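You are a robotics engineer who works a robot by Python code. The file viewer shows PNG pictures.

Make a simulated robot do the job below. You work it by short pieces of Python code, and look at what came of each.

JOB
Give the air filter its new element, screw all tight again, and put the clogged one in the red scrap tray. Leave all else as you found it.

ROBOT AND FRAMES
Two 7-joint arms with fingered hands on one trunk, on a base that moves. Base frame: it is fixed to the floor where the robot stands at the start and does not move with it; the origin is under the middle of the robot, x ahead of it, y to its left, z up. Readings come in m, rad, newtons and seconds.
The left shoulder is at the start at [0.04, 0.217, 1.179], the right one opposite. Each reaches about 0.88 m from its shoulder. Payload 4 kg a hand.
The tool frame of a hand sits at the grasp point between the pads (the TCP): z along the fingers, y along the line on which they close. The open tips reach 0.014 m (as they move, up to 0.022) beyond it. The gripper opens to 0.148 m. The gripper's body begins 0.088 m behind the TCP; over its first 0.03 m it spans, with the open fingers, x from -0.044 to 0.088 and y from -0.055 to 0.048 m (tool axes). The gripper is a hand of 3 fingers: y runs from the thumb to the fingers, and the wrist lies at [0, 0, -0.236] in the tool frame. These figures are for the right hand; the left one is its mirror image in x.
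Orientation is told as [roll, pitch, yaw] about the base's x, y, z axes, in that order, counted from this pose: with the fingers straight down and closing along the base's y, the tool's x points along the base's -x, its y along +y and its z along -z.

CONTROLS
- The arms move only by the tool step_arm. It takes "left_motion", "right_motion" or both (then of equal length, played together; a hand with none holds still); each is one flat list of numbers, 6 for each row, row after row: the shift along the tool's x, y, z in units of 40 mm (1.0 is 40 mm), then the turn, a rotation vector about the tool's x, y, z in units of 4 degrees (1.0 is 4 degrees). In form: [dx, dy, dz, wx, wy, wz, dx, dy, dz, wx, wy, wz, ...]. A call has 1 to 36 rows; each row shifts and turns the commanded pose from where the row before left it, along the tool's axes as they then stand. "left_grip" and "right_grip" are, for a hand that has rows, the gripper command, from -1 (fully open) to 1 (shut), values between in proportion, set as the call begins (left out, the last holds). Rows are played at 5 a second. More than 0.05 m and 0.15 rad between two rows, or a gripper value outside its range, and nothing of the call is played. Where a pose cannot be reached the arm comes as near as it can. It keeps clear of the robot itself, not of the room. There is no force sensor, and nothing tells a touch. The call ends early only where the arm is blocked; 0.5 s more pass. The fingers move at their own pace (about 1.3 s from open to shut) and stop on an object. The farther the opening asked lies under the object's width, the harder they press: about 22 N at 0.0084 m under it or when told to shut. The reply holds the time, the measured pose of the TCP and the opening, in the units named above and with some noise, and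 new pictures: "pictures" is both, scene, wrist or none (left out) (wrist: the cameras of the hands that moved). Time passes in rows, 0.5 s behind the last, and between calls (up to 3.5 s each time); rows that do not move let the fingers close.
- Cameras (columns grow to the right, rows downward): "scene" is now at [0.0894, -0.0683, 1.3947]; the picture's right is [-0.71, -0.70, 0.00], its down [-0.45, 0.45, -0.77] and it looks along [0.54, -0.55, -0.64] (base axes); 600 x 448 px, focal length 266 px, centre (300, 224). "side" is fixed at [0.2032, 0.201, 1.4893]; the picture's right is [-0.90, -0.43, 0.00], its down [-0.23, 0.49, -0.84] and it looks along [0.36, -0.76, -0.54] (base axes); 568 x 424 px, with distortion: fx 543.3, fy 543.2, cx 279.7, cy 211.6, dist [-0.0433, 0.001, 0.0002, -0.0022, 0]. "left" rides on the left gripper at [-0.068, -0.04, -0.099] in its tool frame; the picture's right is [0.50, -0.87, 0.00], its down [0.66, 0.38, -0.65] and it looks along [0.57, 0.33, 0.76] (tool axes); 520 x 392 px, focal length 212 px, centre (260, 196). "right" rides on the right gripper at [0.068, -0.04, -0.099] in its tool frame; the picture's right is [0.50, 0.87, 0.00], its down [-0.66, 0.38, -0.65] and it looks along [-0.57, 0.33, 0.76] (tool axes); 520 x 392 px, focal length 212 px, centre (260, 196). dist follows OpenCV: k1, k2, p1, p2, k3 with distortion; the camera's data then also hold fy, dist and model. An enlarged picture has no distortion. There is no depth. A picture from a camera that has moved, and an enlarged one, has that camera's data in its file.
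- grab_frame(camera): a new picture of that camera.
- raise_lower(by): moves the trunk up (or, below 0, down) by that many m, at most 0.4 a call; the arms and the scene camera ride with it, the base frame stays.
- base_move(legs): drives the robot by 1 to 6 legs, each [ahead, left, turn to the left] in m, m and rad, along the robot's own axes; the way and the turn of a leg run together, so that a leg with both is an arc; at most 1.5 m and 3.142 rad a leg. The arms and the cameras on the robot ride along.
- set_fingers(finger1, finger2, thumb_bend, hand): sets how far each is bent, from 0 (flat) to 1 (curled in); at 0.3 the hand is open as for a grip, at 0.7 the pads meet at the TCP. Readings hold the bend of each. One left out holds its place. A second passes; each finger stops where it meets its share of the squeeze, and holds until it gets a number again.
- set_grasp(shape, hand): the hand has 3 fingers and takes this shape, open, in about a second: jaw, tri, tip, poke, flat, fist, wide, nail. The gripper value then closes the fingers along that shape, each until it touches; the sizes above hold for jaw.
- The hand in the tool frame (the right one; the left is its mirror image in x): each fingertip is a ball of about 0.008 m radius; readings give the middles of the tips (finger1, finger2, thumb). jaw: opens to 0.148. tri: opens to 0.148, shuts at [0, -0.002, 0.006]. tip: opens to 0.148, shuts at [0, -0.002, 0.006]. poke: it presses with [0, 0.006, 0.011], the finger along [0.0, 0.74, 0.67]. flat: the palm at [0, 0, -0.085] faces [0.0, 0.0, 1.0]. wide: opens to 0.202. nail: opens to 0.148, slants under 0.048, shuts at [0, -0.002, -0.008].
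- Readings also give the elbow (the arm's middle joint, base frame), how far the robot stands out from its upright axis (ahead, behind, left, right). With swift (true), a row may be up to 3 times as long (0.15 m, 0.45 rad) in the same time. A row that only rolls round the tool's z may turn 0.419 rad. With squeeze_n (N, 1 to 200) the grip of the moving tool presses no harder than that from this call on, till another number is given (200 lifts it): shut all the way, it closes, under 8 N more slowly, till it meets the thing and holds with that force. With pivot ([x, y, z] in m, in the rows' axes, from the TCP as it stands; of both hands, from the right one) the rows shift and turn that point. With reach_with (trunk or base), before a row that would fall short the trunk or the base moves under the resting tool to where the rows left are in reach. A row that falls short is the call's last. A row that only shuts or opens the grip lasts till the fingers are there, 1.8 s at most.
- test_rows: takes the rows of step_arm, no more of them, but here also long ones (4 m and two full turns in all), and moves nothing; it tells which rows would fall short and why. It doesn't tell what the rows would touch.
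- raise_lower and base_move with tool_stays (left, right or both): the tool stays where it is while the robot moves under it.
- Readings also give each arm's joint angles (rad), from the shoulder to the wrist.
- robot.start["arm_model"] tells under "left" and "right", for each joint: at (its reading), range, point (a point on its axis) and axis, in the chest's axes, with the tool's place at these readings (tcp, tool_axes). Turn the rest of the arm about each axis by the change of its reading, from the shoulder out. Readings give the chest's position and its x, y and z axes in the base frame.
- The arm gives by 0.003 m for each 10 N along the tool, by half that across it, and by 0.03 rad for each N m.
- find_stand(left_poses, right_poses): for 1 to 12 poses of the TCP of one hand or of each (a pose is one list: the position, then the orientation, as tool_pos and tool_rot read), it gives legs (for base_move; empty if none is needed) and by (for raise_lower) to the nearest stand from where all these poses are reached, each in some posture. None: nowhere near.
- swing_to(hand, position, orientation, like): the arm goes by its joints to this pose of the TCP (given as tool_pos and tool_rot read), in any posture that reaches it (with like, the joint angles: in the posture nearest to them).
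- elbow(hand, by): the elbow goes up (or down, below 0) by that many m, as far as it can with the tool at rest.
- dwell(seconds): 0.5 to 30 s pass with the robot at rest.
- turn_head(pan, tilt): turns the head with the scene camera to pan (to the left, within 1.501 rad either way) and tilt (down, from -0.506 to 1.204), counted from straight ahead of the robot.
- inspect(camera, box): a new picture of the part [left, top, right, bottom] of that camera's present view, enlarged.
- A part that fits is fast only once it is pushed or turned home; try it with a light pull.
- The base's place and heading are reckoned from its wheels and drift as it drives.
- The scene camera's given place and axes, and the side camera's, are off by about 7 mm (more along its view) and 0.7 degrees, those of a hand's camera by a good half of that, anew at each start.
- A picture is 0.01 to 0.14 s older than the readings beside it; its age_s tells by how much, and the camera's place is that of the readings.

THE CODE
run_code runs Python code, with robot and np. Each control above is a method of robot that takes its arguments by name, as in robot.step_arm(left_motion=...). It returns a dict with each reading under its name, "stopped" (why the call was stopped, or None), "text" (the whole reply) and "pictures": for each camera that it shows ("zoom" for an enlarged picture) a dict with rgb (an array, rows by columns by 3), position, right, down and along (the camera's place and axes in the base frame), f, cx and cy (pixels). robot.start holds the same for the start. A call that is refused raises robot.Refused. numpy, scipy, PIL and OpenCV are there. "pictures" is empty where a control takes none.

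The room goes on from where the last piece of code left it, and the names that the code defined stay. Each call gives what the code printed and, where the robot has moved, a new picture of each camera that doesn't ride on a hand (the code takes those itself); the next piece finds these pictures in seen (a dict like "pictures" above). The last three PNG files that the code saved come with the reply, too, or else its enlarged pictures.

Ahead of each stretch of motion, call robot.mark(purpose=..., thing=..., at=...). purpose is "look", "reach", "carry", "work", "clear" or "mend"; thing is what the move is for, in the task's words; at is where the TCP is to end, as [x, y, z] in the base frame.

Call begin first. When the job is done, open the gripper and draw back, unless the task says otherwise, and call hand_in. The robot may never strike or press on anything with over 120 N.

Request:
begin()

```text
The code runs in /workdir/runs/start0.
t: 0.0
left_tool_pos: [0.4495, -0.0582, 1.1539]
left_tool_rot: [0.0, 0.002, -0.001]
left_grip_width: 0.1479
left_shape: jaw
left_bend: [0.3, 0.3, 0.3]
left_fingertips: [[-0.0705, 0.0413, 0.0056], [0.0708, 0.0411, 0.0057], [0.0005, -0.0815, 0.0054]]
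left_joint angles: [2.028, 0.063, -1.531, 1.414, -1.848, 2.103, -0.901]
left_elbow: [0.367, 0.2083, 1.3423]
right_tool_pos: [0.3204, -0.4569, 1.1528]
right_tool_rot: [0.003, 0.001, -0.002]
right_grip_width: 0.1479
right_shape: jaw
right_bend: [0.3, 0.3, 0.3]
right_fingertips: [[0.0707, 0.04, 0.0054], [-0.0709, 0.041, 0.0061], [0.0009, -0.0817, 0.0069]]
right_joint angles: [0.11, 2.065, 0.155, 1.932, -1.674, 1.995, 1.304]
right_elbow: [0.0483, -0.537, 1.3601]
trunk travel left (down, up): [-0.35, 0.156]
robot x, y, heading: [-0.0005, -0.0001, -0.005]
stands out: [0.543, 0.276, 0.278, 0.617]
chest position: [0.0037, -0.0024, 1.1779]
chest axes: [[1.0, 0.0, -0.0035], [0.0, 1.0, 0.0022], [0.0035, -0.0022, 1.0]]
head pan, tilt: [-0.791, 0.688]
at 0 s; pictures: scene, side
```

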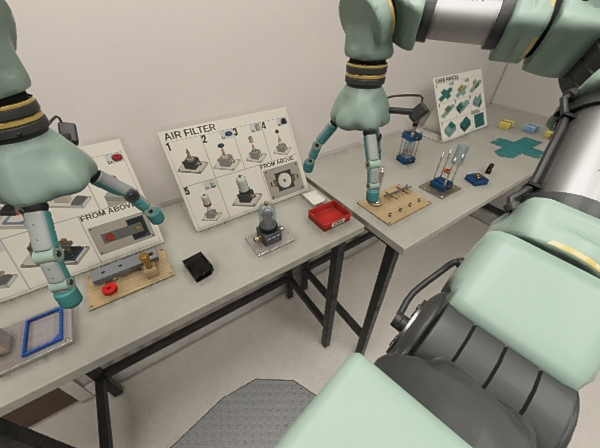

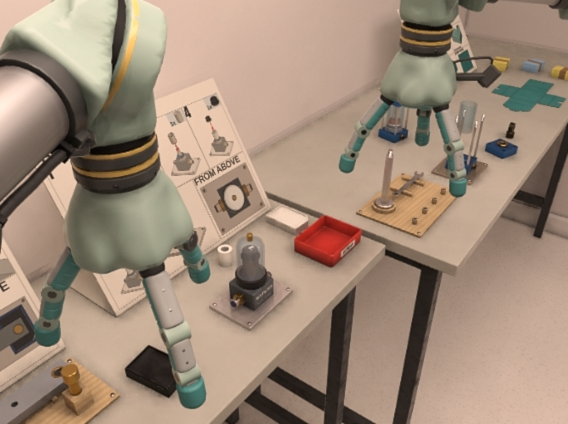

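```python
from PIL import Image
import cv2
def save(p,name,scale=1):
    im=Image.fromarray(p['rgb'] if isinstance(p,dict) else p)
    if scale!=1: im=im.resize((int(im.width*scale),int(im.height*scale)),Image.LANCZOS)
    im.save(name)
r=robot.inspect(camera='scene',box=[150,95,320,240]); save(r['pictures']['zoom'],'a.png')
print(r['text'])
r=robot.inspect(camera='side',box=[190,190,380,340]); save(r['pictures']['zoom'],'b.png')
r=robot.inspect(camera='scene',box=[230,175,360,270]); save(r['pictures']['zoom'],'c.png')
print({k:(v if k!='rgb' else v.shape) for k,v in r['pictures']['zoom'].items()})
print(robot.start.keys())
print(robot.start['arm_model'])
```

```text
3.09 times; it has an f, cx and cy of its own
{'position': array([ 0.0894, -0.0683,  1.3947]), 'right': array([-0.7113, -0.7029,  0.001 ]), 'down': array([-0.4491,  0.4534, -0.7699]), 'along': array([ 0.5408, -0.548 , -0.6381]), 'f': 1228.4, 'cx': 323.1, 'cy': 230.9, 'age_s': 0.022, 'rgb': (448, 600, 3)}
dict_keys(['stopped', 'text', 't', 'left_tool_pos', 'left_tool_rot', 'left_grip_width', 'left_shape', 'left_bend', 'left_fingertips', 'left_joint angles', 'left_elbow', 'right_tool_pos', 'right_tool_rot', 'right_grip_width', 'right_shape', 'right_bend', 'right_fingertips', 'right_joint angles', 'right_elbow', 'trunk travel left (down, up)', 'robot x, y, heading', 'stands out', 'chest position', 'chest axes', 'head pan, tilt', 'pictures', 'arm_model'])
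{'left': {'at': [2.02755, 0.06248, -1.52978, 1.41337, -1.849, 2.1026, -0.90007], 'range': [[-1.15192, 2.96706], [-0.40143, 2.56563], [-2.56563, 2.56563], [0.03491, 2.51327], [-2.86234, 2.86234], [-2.86234, 2.86234], [-3.00197, 3.00197]], 'point': [[0.0359, 0.149, 0.0006], [0.0359, 0.2192, 0.0005], [0.1338, 0.2261, 0.049], [0.3636, 0.2124, 0.1643], [0.4057, 0.1323, 0.1892], [0.4392, -0.0518, 0.2147], [0.4396, -0.0521, 0.1597]], 'axis': [[0.0, -1.0, 0.0022], [-0.4441, 0.002, 0.896], [-0.8942, -0.0634, -0.4431], [0.446, -0.0429, -0.894], [-0.1774, 0.9748, -0.1353], [0.5357, 0.6801, 0.5006], [-0.0061, 0.0042, 1.0]], 'slides': [False, False, False, False, False, False, False], 'tcp': [0.4407, -0.0528, -0.021], 'tool_axes': [[-1.0, 0.0006, -0.0061], [0.0007, 1.0, -0.0042], [0.0061, -0.0042, -1.0]]}, 'right': {'at': [0.10908, 2.06507, 0.15568, 1.93208, -1.6736, 1.99439, 1.30341], 'range': [[-1.15192, 2.96706], [-0.40143, 2.56563], [-2.56563, 2.56563], [0.03491, 2.51327], [-2.86234, 2.86234], [-2.86234, 2.86234], [-3.00197, 3.00197]], 'point': [[0.0359, -0.1438, 0.0013], [0.0359, -0.214, 0.0014], [0.03, -0.3103, 0.0533], [0.0454, -0.5329, 0.1817], [0.1362, -0.523, 0.2033], [0.3105, -0.4512, 0.2152], [0.3109, -0.4513, 0.1602]], 'axis': [[0.0, -1.0, 0.0022], [-0.9937, -0.0002, -0.1124], [-0.0533, -0.8792, 0.4734], [-0.2519, 0.4706, 0.8456], [0.9228, 0.3802, 0.0633], [0.2327, 0.8342, -0.5], [0.0064, -0.0015, -1.0]], 'slides': [False, False, False, False, False, False, False], 'tcp': [0.312, -0.4516, -0.0204], 'tool_axes': [[-1.0, 0.0009, -0.0064], [0.0009, 1.0, -0.0015], [0.0064, -0.0015, -1.0]]}}
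at 0 s; pictures: a.png, b.png, c.png
```

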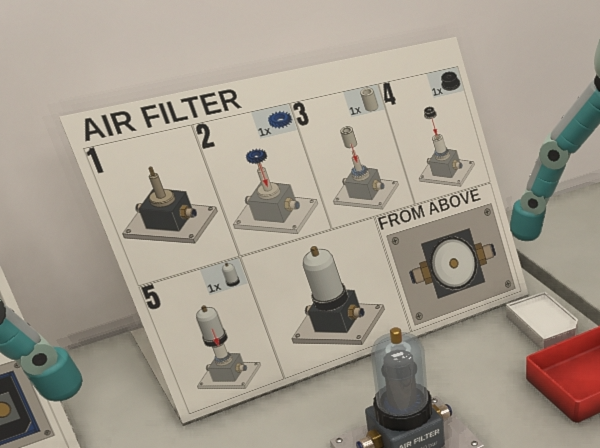

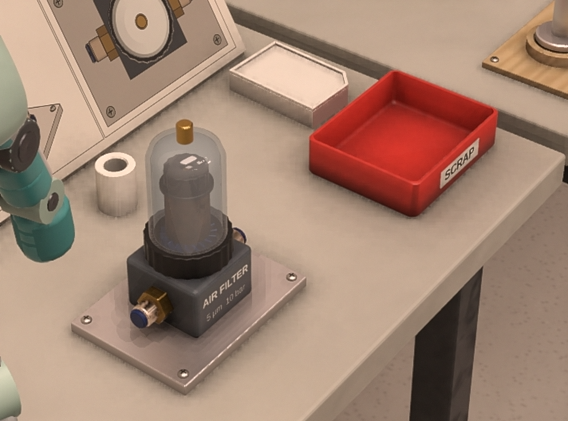

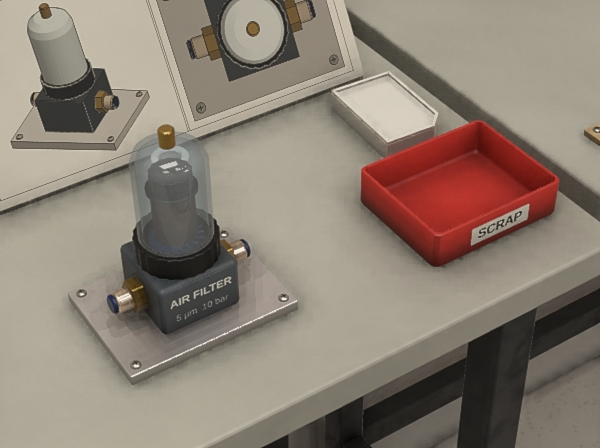

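```python
r=robot.inspect(camera='scene',box=[205,110,300,181]); save(r['pictures']['zoom'],'a.png',1.6)
r=robot.inspect(camera='scene',box=[178,160,273,231]); save(r['pictures']['zoom'],'b.png',1.6)
r=robot.inspect(camera='side',box=[205,225,305,335]); save(r['pictures']['zoom'],'c.png',1.6)
```

```text
at 0 s; pictures: a.png, b.png, c.png
```

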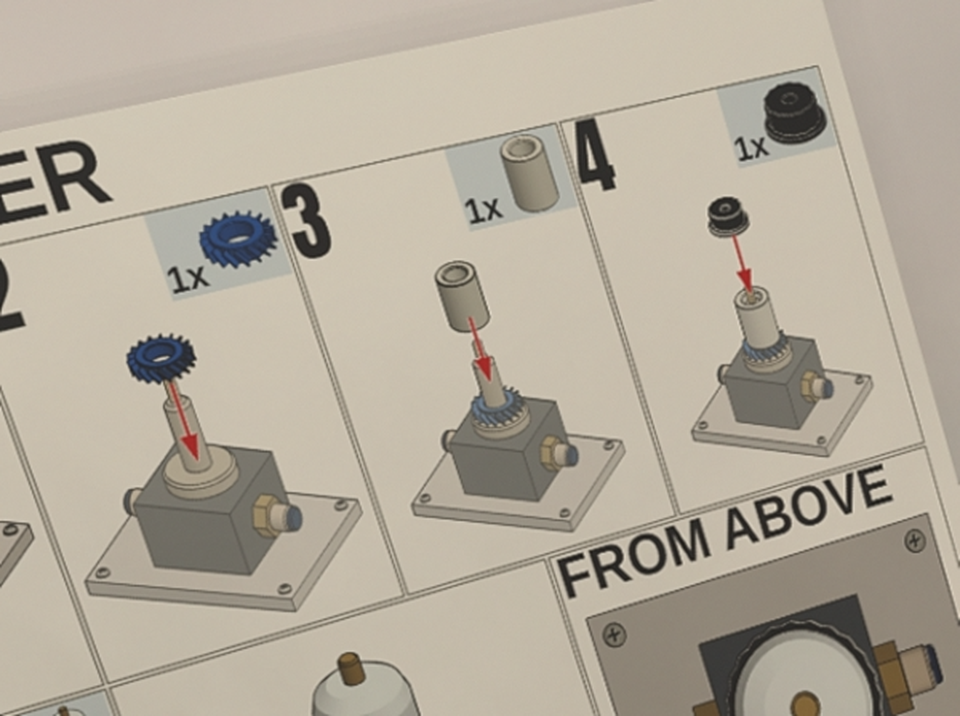

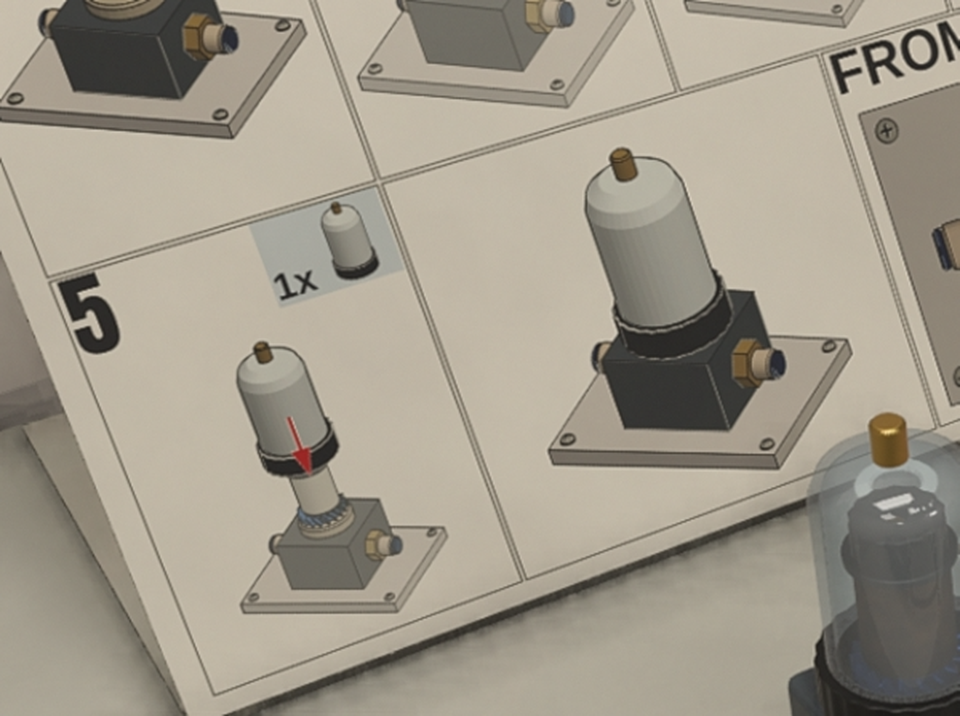

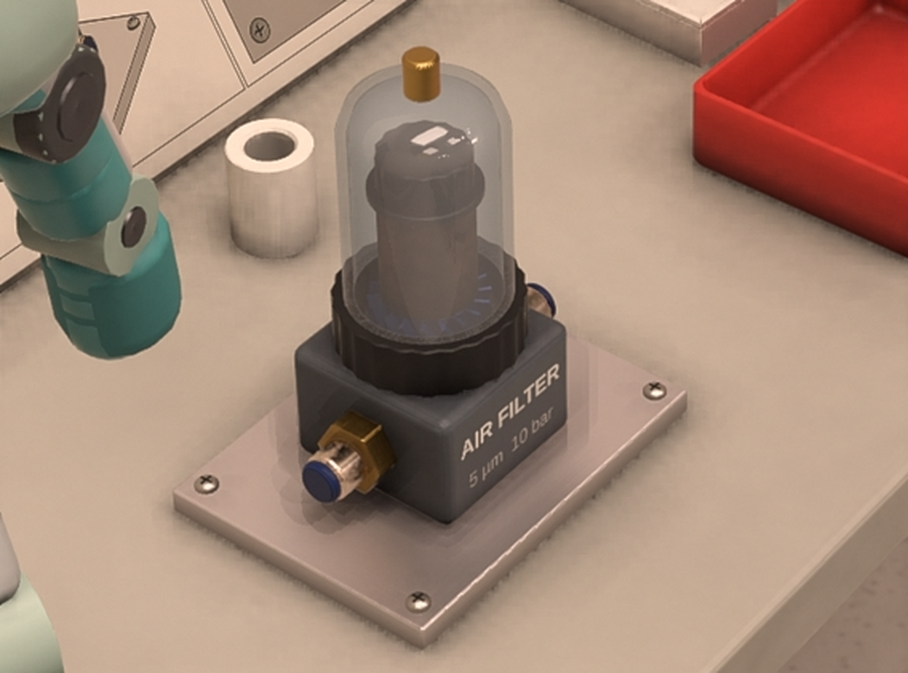

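```python
from scipy.spatial.transform import Rotation as Rot
def ray(p,u,v):
    d=np.array(p['along'])+np.array(p['right'])*(u-p['cx'])/p['f']+np.array(p['down'])*(v-p['cy'])/p['f']
    return np.array(p['position']),d/np.linalg.norm(d)
def tri(rays):
    A=np.zeros((3,3));b=np.zeros(3)
    for o,d in rays:
        M=np.eye(3)-np.outer(d,d);A+=M;b+=M@o
    x=np.linalg.solve(A,b)
    return x,[float(np.linalg.norm(np.cross(x-o,d))) for o,d in rays]
def onz(p,u,v,z):
    o,d=ray(p,u,v);return o+d*(z-o[2])/d[2]
def proj(p,X):
    X=np.asarray(X,float)-np.array(p['position'])
    z=X@np.array(p['along'])
    return np.stack([p['cx']+p['f']*(X@np.array(p['right']))/z,p['cy']+p['f']*(X@np.array(p['down']))/z],-1)
np.set_printoptions(precision=4,suppress=True)
S1=robot.inspect(camera='side',box=[205,225,305,335])['pictures']['zoom']
S2=robot.inspect(camera='side',box=[190,190,380,340])['pictures']['zoom']
C1=robot.inspect(camera='scene',box=[230,175,360,270])['pictures']['zoom']
pairs={'brass top':((420/1.6,56/1.6),(166,129)),'screwL':((206/1.6,484/1.6),(81,293)),'screwF':((418/1.6,601/1.6),(136,364)),'screwR':((654/1.6,390/1.6),(284,298)),'port':((320/1.6,484/1.6),(112,304))}
for k,(a,b) in pairs.items(): print(k,*tri([ray(S1,*a),ray(C1,*b)]))
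pairs={'red far':((393,71),(479,121)),'red right':((497,109),(559,177)),'red near':((417,186),(437,236)),'red left':((310,139),(361,169)),'white left':((230,69),(332,92)),'white far':((275,41),(390,71))}
for k,(a,b) in pairs.items(): print(k,*tri([ray(S2,*a),ray(C1,*b)]))
save(S1,'a.png',2);save(robot.inspect(camera='scene',box=[235,192,305,262])['pictures']['zoom'],'b.png',2)
```

```text
brass top [ 0.5406 -0.4022  1.0049] [0.0021638406973752025, 0.0021638406973752662]
screwL [ 0.589  -0.361   0.8765] [0.0034186336729280955, 0.003418633672928125]
screwF [ 0.5167 -0.3466  0.8764] [0.0035789733981682853, 0.0035789733981684154]
screwR [ 0.4939 -0.4441  0.8798] [0.0033073357231898043, 0.0033073357231897583]
port [ 0.5513 -0.3582  0.8938] [0.0035117303282675466, 0.0035117303282675544]
red far [ 0.5065 -0.6444  0.907 ] [0.0032339473462483365, 0.0032339473462481374]
red right [ 0.4243 -0.6241  0.9124] [0.0038487667415764808, 0.003848766741576727]
red near [ 0.4455 -0.5288  0.9068] [0.003894038001560714, 0.0038940380015605415]
red left [ 0.5272 -0.5472  0.9057] [0.0036372617979264985, 0.003637261797926271]
white left [ 0.6196 -0.6145  0.8938] [0.002357814314399604, 0.002357814314399984]
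white far [ 0.6071 -0.6639  0.8941] [0.0034185020876267985, 0.003418502087626873]
at 0 s; pictures: a.png, b.png
```

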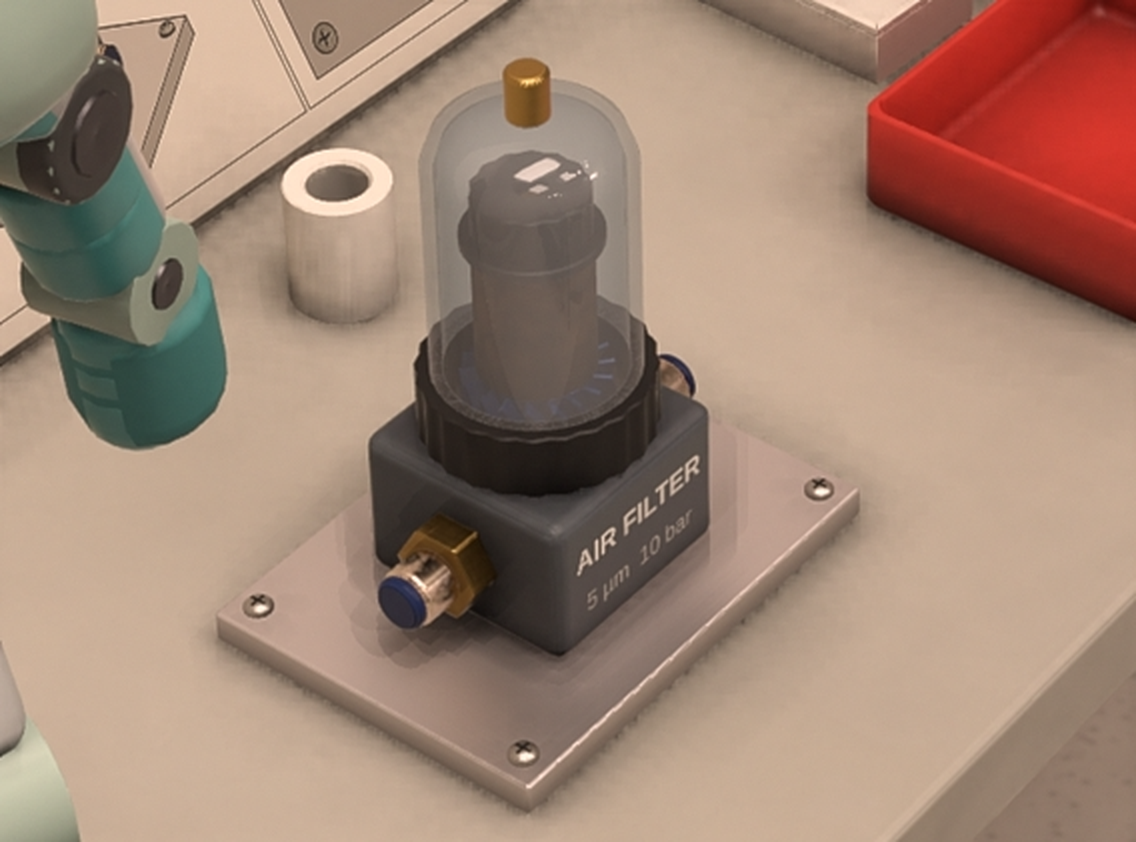

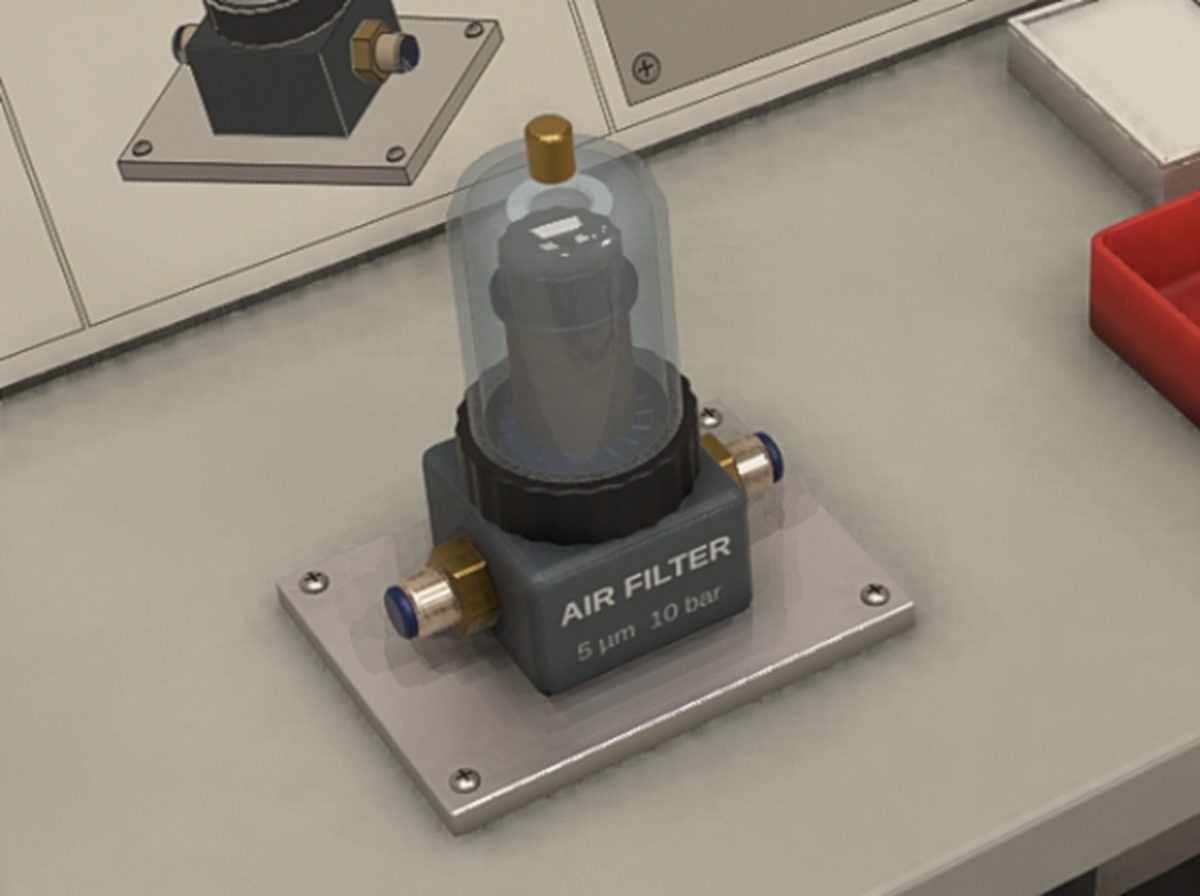

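```python
R0=robot.grab_frame(camera='right')['pictures']['right'];save(R0,'a.png',2)
L0=robot.grab_frame(camera='left')['pictures']['left'];save(L0,'b.png',2)
for p in (R0,L0): print({k:(v if k!='rgb' else v.shape) for k,v in p.items()})
```

```text
{'position': array([ 0.2538, -0.4955,  1.252 ]), 'right': array([-0.4983,  0.867 ,  0.0041]), 'down': array([0.6559, 0.374 , 0.6556]), 'along': array([ 0.5668,  0.3295, -0.7551]), 'f': 211.8, 'cx': 260.0, 'cy': 196.0, 'age_s': 0.044, 'rgb': (392, 520, 3)}
{'position': array([ 0.5177, -0.0973,  1.2542]), 'right': array([-0.5003, -0.8659, -0.0001]), 'down': array([-0.6538,  0.3777,  0.6556]), 'along': array([-0.5676,  0.3281, -0.755 ]), 'f': 211.8, 'cx': 260.0, 'cy': 196.0, 'age_s': 0.044, 'rgb': (392, 520, 3)}
at 0 s; pictures: a.png, b.png
```

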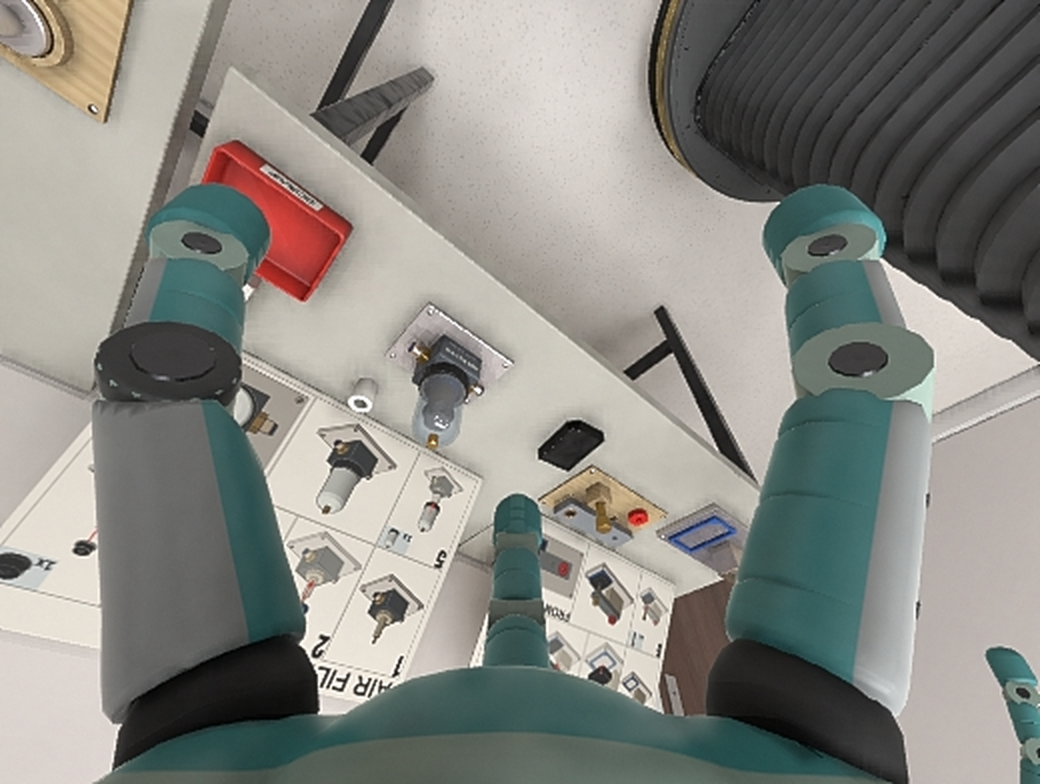

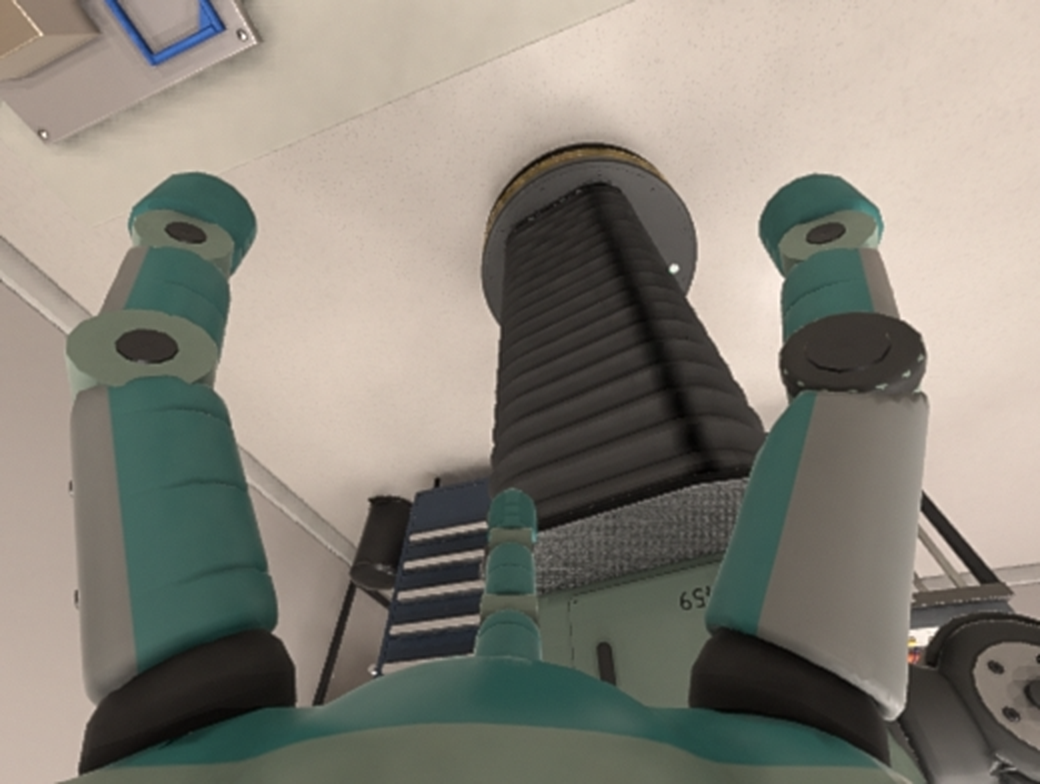

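```python
Rz=robot.inspect(camera='right',box=[165,145,270,230])['pictures']['zoom'];save(Rz,'a.png',2)
C2=robot.inspect(camera='scene',box=[235,192,305,262])['pictures']['zoom']
print(Rz['rgb'].shape,Rz['f'],C2['f'],S1['f'])
```

```text
(392, 520, 3) 976.8 1703.4 2074.2
at 0 s; pictures: a.png
```

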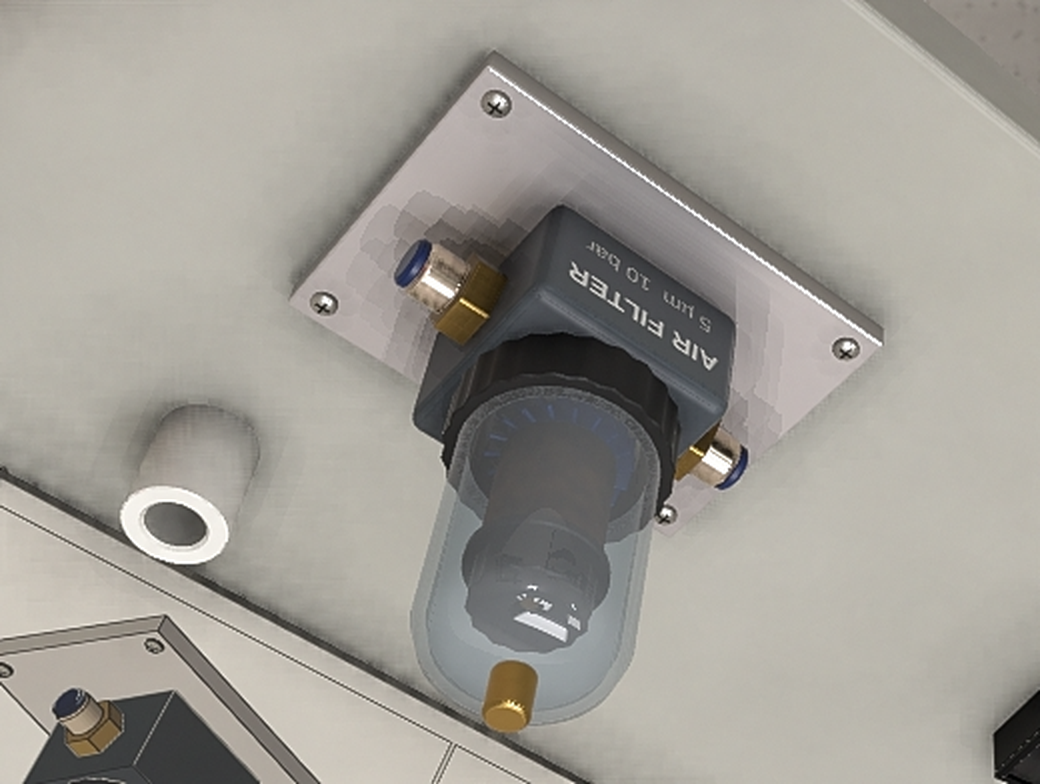

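```python
from scipy.optimize import least_squares
def adj(p,e,kind='fixed'):
    # e: 6-vector: shift and rotation in the camera's own axes
    A=np.stack([p['right'],p['down'],p['along']],1)
    U,_,Vt=np.linalg.svd(A);A=U@Vt
    A2=A@Rot.from_rotvec(e[3:]).as_matrix()
    q=dict(p);q['position']=np.array(p['position'])+A@e[:3];q['right'],q['down'],q['along']=A2.T
    return q
obs=[]  # (camname, pic, pointname, u, v)
def add(cam,p,d,s=2):
    for k,(u,v) in d.items(): obs.append((cam,p,k,u/s,v/s))
add('side',S1,dict(sL=(258,605),sF=(523,752),sR=(818,488),brass=(526,68),el=(337,182),cL=(218,611),cF=(529,789),cR=(858,490)))
add('scene',C2,dict(sL=(314,581),sF=(464,779),sR=(874,594),sB=(709,416),brass=(548,125),el=(559,203),cL=(277,586),cF=(455,817),cR=(914,601)))
add('right',Rz,dict(sR=(496,103),sF=(846,349),sL=(667,514),sB=(323,303),brass=(507,716),el=(175,524),cR=(489,65),cF=(882,343)))
add('side',S2,dict(r1=(393,71),r2=(497,109),r3=(417,186),r4=(310,139)),1)
add('scene',C1,dict(r1=(479,121),r2=(559,177),r3=(437,236),r4=(361,169)),1)
def bundle(obs,fixed={},verbose=True):
    cams=sorted({o[0] for o in obs});pts=sorted({o[2] for o in obs}-set(fixed))
    x0=np.concatenate([np.zeros(6*len(cams))]+[tri([ray(o[1],o[3],o[4]) for o in obs if o[2]==k])[0] for k in pts])
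    def un(x): return {c:x[6*i:6*i+6] for i,c in enumerate(cams)},{**{k:x[6*len(cams)+3*i:][:3] for i,k in enumerate(pts)},**fixed}
    def res(x):
        E,P=un(x);r=[]
        for c,p,k,u,v in obs:
            q=adj(p,E[c]);dist=np.linalg.norm(P[k]-q['position'])
            r+=list((proj(q,P[k])-[u,v])/p['f']*dist/(0.0004 if k not in fixed else 0.0015))
        for c in cams:
            s=0.55 if c in('left','right') else 1
            r+=list(E[c]/(s*np.array([.004,.004,.006,.007,.007,.007])))
        for k in ('sF','sR','sB'): r.append((P[k][2]-P['sL'][2])/0.0002)
        r+=list((P['brass'][:2]-(P['sL']+P['sR']+P['sF']+P['sB'])[:2]/4)/0.0005)
        return np.array(r)
    s=least_squares(res,x0);E,P=un(s.x)
    if verbose:
        print('cost',s.cost)
        for k in P: print(k,P[k])
        for c in E: print(c,E[c])
        C=np.linalg.inv(s.jac.T@s.jac);i=6*len(cams)+3*pts.index('brass');print('sd brass',np.sqrt(np.diag(C))[i:i+3])
    return E,P
E,P=bundle(obs)
```

```text
cost 11.1074485787996
brass [ 0.5497 -0.4182  0.9885]
cF [ 0.5179 -0.351   0.8561]
cL [ 0.6044 -0.3686  0.8566]
cR [ 0.4941 -0.4674  0.8563]
el [ 0.6428 -0.4892  0.8819]
r1 [ 0.5209 -0.6832  0.8749]
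r2 [ 0.4351 -0.6632  0.8794]
r3 [ 0.4547 -0.5562  0.8794]
r4 [ 0.5397 -0.5752  0.8787]
sB [ 0.576  -0.4782  0.8578]
sF [ 0.5234 -0.3586  0.8578]
sL [ 0.5974 -0.3739  0.8578]
sR [ 0.5017 -0.4622  0.8577]
right [-0.0001  0.0009  0.0001  0.001  -0.0007 -0.0032]
scene [ 0.0034  0.0012 -0.0046 -0.0079  0.0065  0.0058]
side [-0.0015  0.0015  0.0044  0.0006  0.0006 -0.0011]
sd brass [0.0035 0.0024 0.0035]
at 0 s; pictures: none, as the robot has not moved
```

```python
def overlay(p,circs,name,s=2,pts=[]):
    im=np.array(Image.fromarray(p['rgb']).resize((int(p['rgb'].shape[1]*s),int(p['rgb'].shape[0]*s)),Image.LANCZOS))
    t=np.linspace(0,2*np.pi,73)
    for i,(c,z,r) in enumerate(circs):
        X=np.stack([c[0]+r*np.cos(t),c[1]+r*np.sin(t),0*t+z],1)
        uv=proj(p,X)*s
        for q in uv: cv2.circle(im,tuple(np.round(q).astype(int).tolist()),1,[(255,0,0),(0,255,0),(0,128,255),(255,255,0),(255,0,255)][i%5],-1)
    for X in pts:
        cv2.drawMarker(im,tuple(np.round(proj(p,X)*s).astype(int).tolist()),(255,0,255),cv2.MARKER_CROSS,12,1)
    Image.fromarray(im).save(name)
ax=P['brass'][:2];el=P['el'][:2]
circs=[(ax,0.890,0.0255),(ax,0.905,0.0255),(ax,0.968,0.0222),(ax,0.943,0.015),(ax,0.958,0.0125),(el,0.882,0.012),(el,0.85,0.012)]
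overlay(adj(S1,E['side']),circs,'a.png');overlay(adj(C2,E['scene']),circs,'b.png');overlay(adj(Rz,E['right']),circs,'c.png')
```

```text
at 0 s; pictures: a.png, b.png, c.png
```

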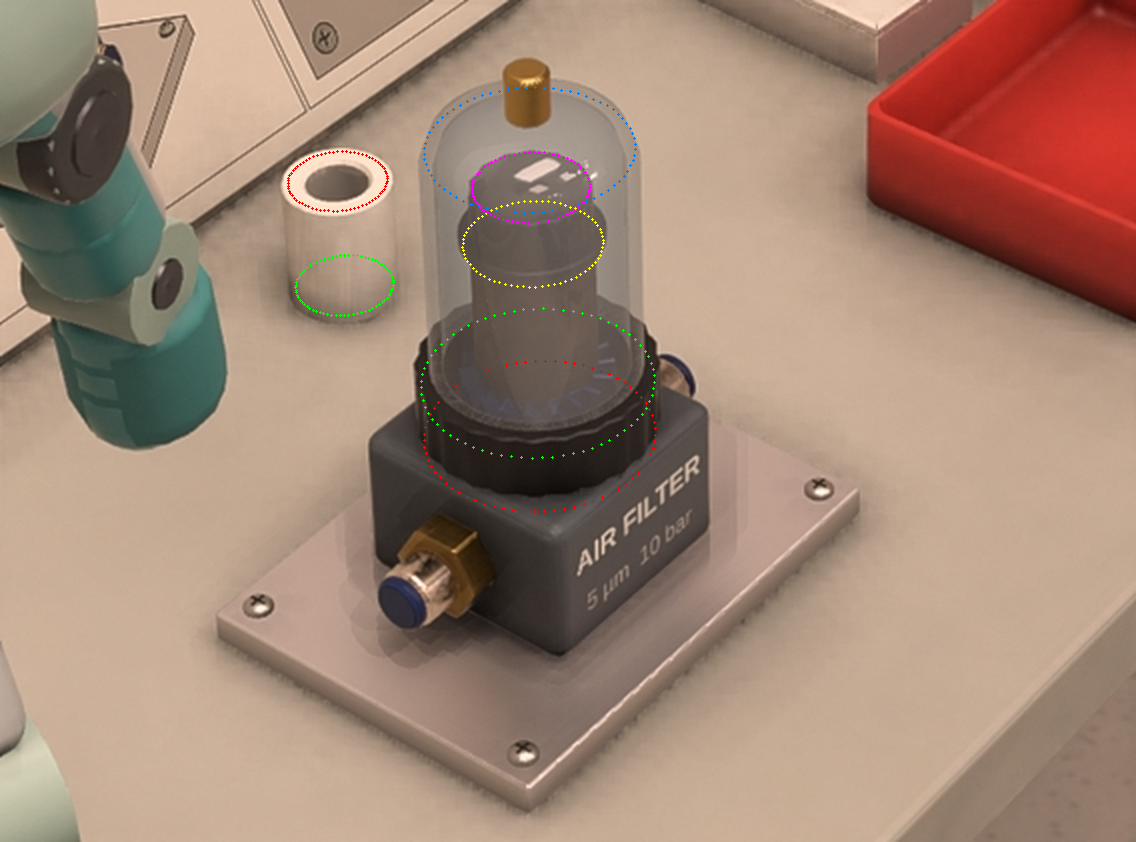

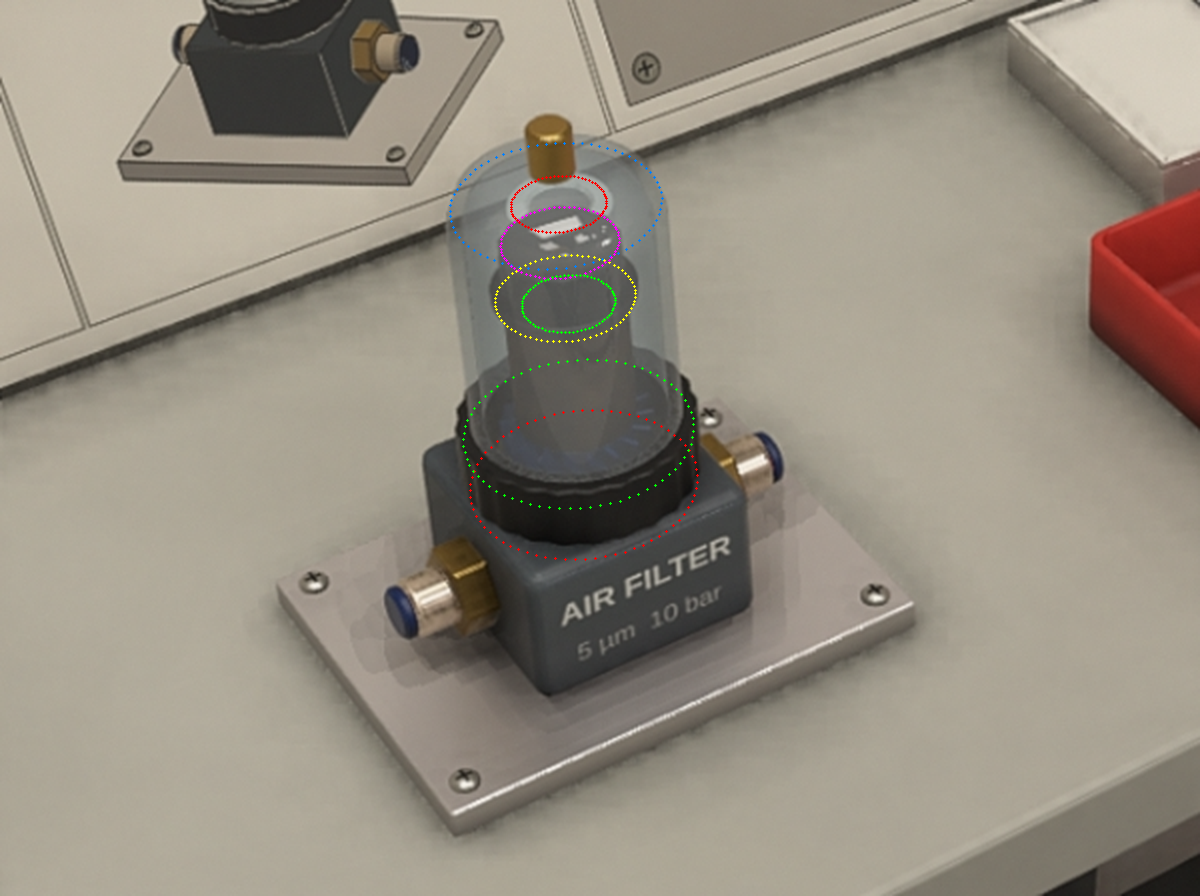

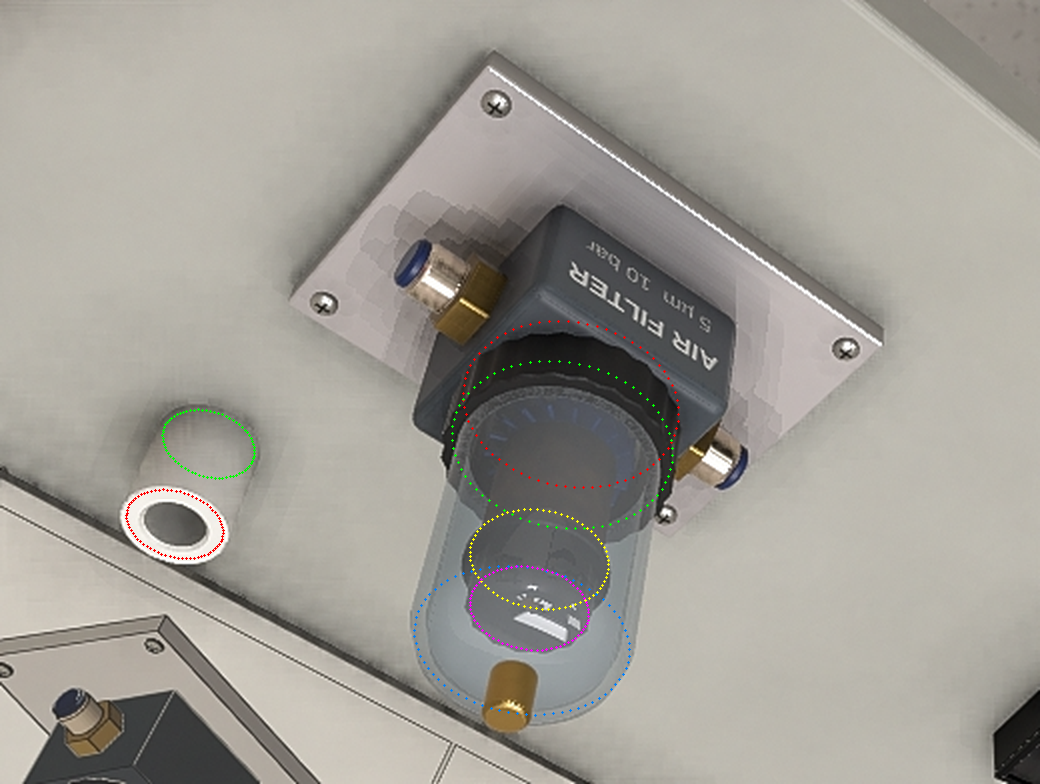

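```python
SC=adj(robot.start['pictures']['scene'],E['scene']);SD=robot.start['pictures']['side']
print('legs',[onz(SC,*uv,0)[:2] for uv in [(327,346),(358,355),(290,298),(105,447)]])
print('edge1',[onz(SC,*uv,0.85)[:2] for uv in [(0,408),(200,302),(366,227),(300,185)]])
print('table2',[onz(SC,*uv,0.85)[:2] for uv in [(402,249),(530,180),(310,178)]])
print('board foot',[onz(SC,*uv,0.85)[:2] for uv in [(197,231),(308,191)]])
Rc=adj(R0,E['right']);print('board foot r',[onz(Rc,u/2,v/2,0.85)[:2] for u,v in [(482,479),(250,352)]])
print('board top',tri([ray(SC,158,131),ray(Rc,415/2,720/2)]), tri([ray(SC,286,107),ray(adj(SD,E['side']),213,78)]))
print('black tray',[onz(SC,*uv,0.86)[:2] for uv in [(183,262),(199,252),(214,268),(197,281)]])
for dx,dy in [(0,0),(0.1,-0.1),(0.08,-0.12),(0.1,-0.05)]:
    o=np.array([dx,dy,0]);pts=np.array([[0.04,0.217,1.179],[0.367,0.2083,1.3423],[0.4495,-0.0582,1.39],[0.4495,-0.0582,1.154]])+o
    c=np.array(SD['position']);d=np.array([*ax,0.93])-c;d/=np.linalg.norm(d)
    print(dx,dy,[round(min(np.linalg.norm(np.cross(pts[i]+(pts[i+1]-pts[i])*t-c,d)) for t in np.linspace(0,1,20)),3) for i in range(3)])
print(robot.find_stand(right_poses=[[*ax,0.94,0,0,0],[*el,0.87,0,0,0],[*el,0.98,0,0,0],[0.487,-0.62,0.87,0,0,0],[*ax,1.05,0,0,0]])['text'])
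```

```text
legs [array([ 0.4405, -0.6405]), array([ 0.2963, -0.7157]), array([ 0.7924, -0.7105]), array([0.8246, 0.3108])]
edge1 [array([0.564 , 0.1911]), array([ 0.5059, -0.1632]), array([ 0.3768, -0.6678]), array([ 0.6987, -0.7011])]
table2 [array([ 0.2485, -0.6577]), array([ 0.0702, -1.365 ]), array([ 0.7067, -0.7669])]
board foot [array([ 0.7407, -0.2874]), array([ 0.6479, -0.6917])]
board foot r [array([ 0.7378, -0.2826]), array([ 0.6595, -0.6227])]
board top (array([ 0.826 , -0.3019,  1.1346]), [0.0008824506012337946, 0.0008824506012340522]) (array([ 0.7986, -0.7332,  1.109 ]), [0.0009915378373230028, 0.0009915378373232101])
black tray [array([ 0.642 , -0.1935]), array([ 0.6448, -0.2424]), array([ 0.5644, -0.24  ]), array([ 0.558 , -0.1875])]
0 0 [np.float64(0.147), np.float64(0.122), np.float64(0.088)]
0.1 -0.1 [np.float64(0.107), np.float64(0.182), np.float64(0.132)]
0.08 -0.12 [np.float64(0.086), np.float64(0.157), np.float64(0.107)]
0.1 -0.05 [np.float64(0.143), np.float64(0.198), np.float64(0.151)]
legs: [[0.15, -0.075, 0.0]]
by: 0.0
at 0 s; pictures: scene, side
```

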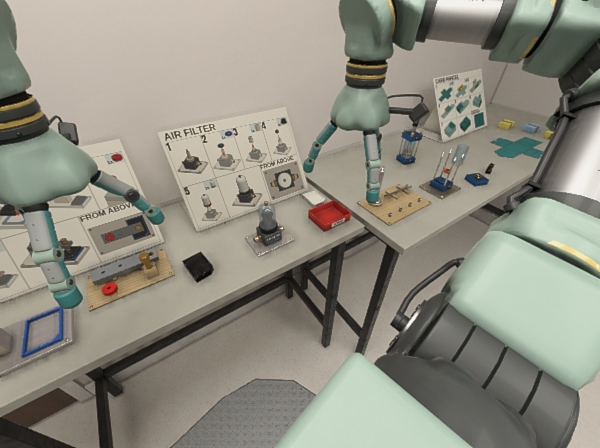

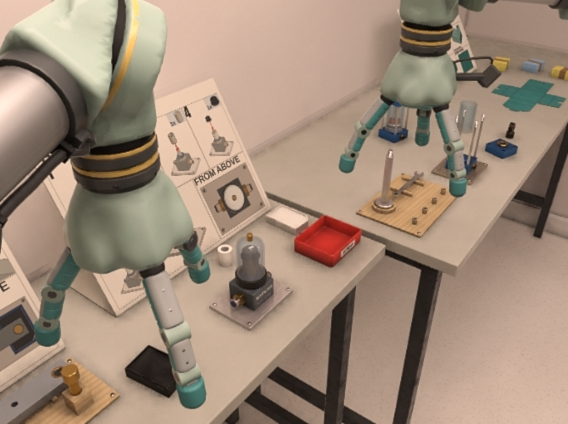

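```python
robot.mark(purpose='reach',thing='air filter bowl',at=[0.47,-0.535,1.153])
r=robot.base_move(legs=[[0.15,-0.08,0.0]])
print(r['text']);last=r
g=robot.grab_frame(camera='right');print(g.keys(),g['text'])
R1=g['pictures']['right'];save(R1,'a.png',2)
```

```text
t: 2.3
left_tool_pos: [0.5966, -0.1393, 1.154]
left_tool_rot: [0.0, 0.002, -0.001]
left_grip_width: 0.1479
left_shape: jaw
left_bend: [0.3, 0.3, 0.3]
left_fingertips: [[-0.0705, 0.0413, 0.0056], [0.0708, 0.0411, 0.0057], [0.0005, -0.0815, 0.0054]]
left_joint angles: [2.028, 0.063, -1.531, 1.415, -1.848, 2.103, -0.899]
left_elbow: [0.517, 0.1283, 1.3416]
right_tool_pos: [0.4684, -0.5378, 1.1527]
right_tool_rot: [0.003, 0.002, 0.0]
right_grip_width: 0.1479
right_shape: jaw
right_bend: [0.3, 0.3, 0.3]
right_fingertips: [[0.0707, 0.04, 0.0054], [-0.0709, 0.041, 0.0061], [0.0009, -0.0817, 0.0069]]
right_joint angles: [0.11, 2.065, 0.155, 1.934, -1.672, 1.995, 1.304]
right_elbow: [0.1992, -0.6197, 1.3578]
trunk travel left (down, up): [-0.35, 0.156]
robot x, y, heading: [0.15, -0.0822, -0.002]
stands out: [0.542, 0.276, 0.279, 0.616]
chest position: [0.1523, -0.0844, 1.1793]
chest axes: [[1.0, 0.0006, -0.0029], [-0.0006, 1.0, 0.0019], [0.0029, -0.0019, 1.0]]
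head pan, tilt: [-0.791, 0.688]
dict_keys(['stopped', 'text', 'taken', 'pictures']) taken
at 2 s; pictures: scene, side, a.png
```

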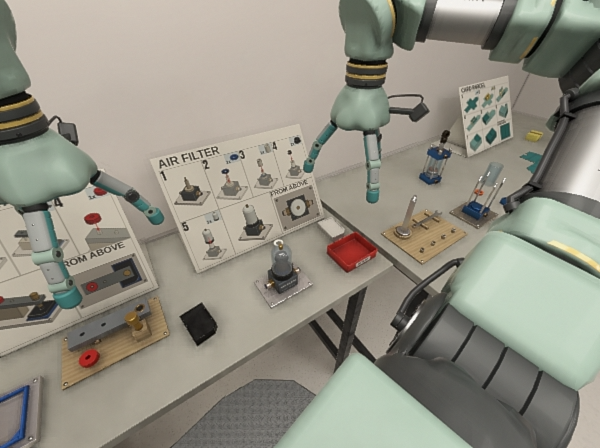

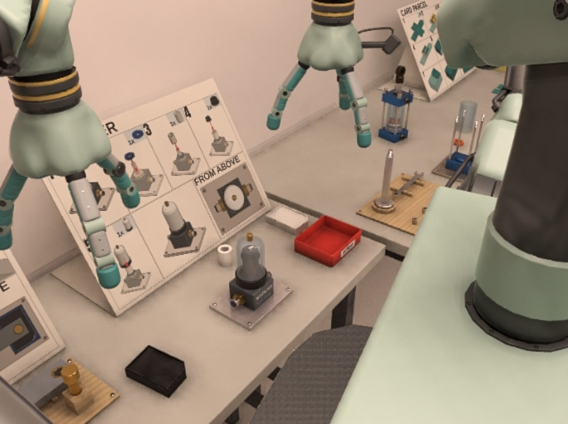

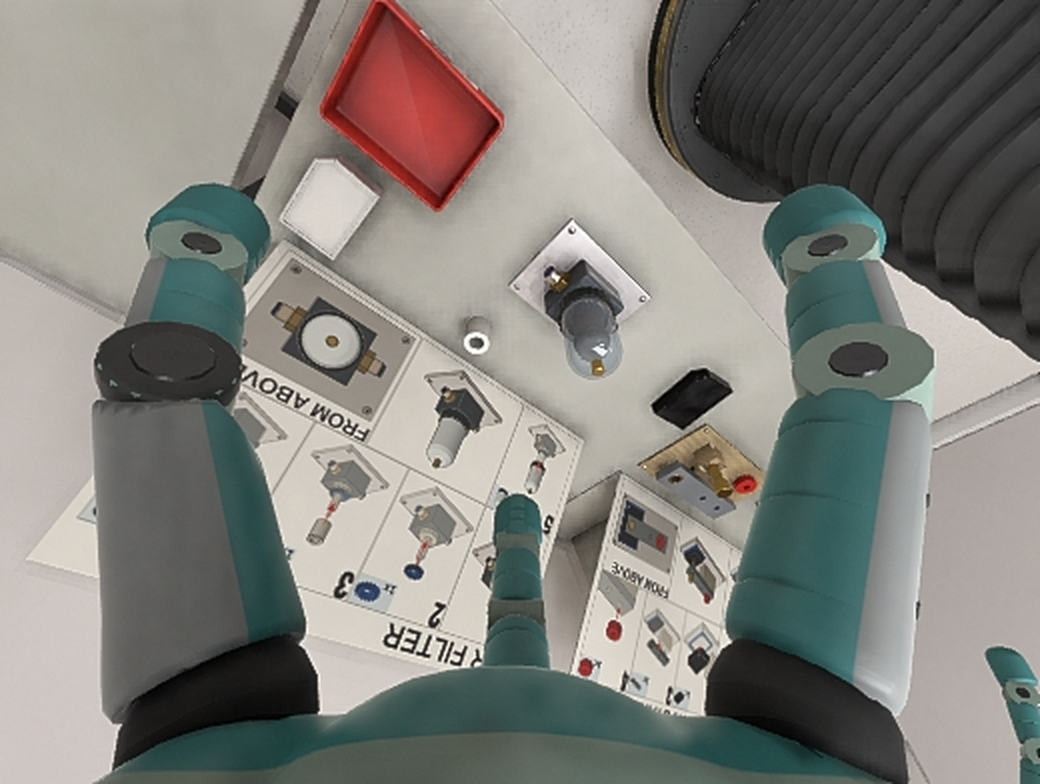

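```python
def zoomat(cam,X,half,ref=None):
    if ref is None: ref=robot.grab_frame(camera=cam)['pictures'][cam]
    u,v=proj(ref,X);h,w=ref['rgb'].shape[:2]
    hw=half;hh=half*h/w
    u=min(max(u,hw),w-hw);v=min(max(v,hh),h-hh)
    return robot.inspect(camera=cam,box=[int(round(u-hw)),int(round(v-hh)),int(round(u+hw)),int(round(v+hh))])['pictures']['zoom']
Rz1=robot.inspect(camera='right',box=[220,102,340,192])['pictures']['zoom'];save(Rz1,'a.png',2)
C3=robot.inspect(camera='scene',box=[235,235,335,310])['pictures']['zoom'];save(C3,'b.png',2)
for p,c in((Rz1,'right'),(C3,'scene')):
    print({k:np.round(proj(adj(p,E[c]),P[k])*2).tolist() for k in ('sL','sF','sR','sB','brass','el','cL','cF','cR')})
```

```text
{'sL': [650.0, 611.0], 'sF': [886.0, 415.0], 'sR': [581.0, 118.0], 'sB': [343.0, 360.0], 'brass': [699.0, 728.0], 'el': [166.0, 604.0], 'cL': [650.0, 636.0], 'cF': [924.0, 408.0], 'cR': [581.0, 72.0]}
{'sL': [271.0, 562.0], 'sF': [450.0, 823.0], 'sR': [894.0, 576.0], 'sB': [698.0, 345.0], 'brass': [554.0, 121.0], 'el': [527.0, 97.0], 'cL': [231.0, 561.0], 'cF': [440.0, 870.0], 'cR': [937.0, 586.0]}
at 2 s; pictures: a.png, b.png
```

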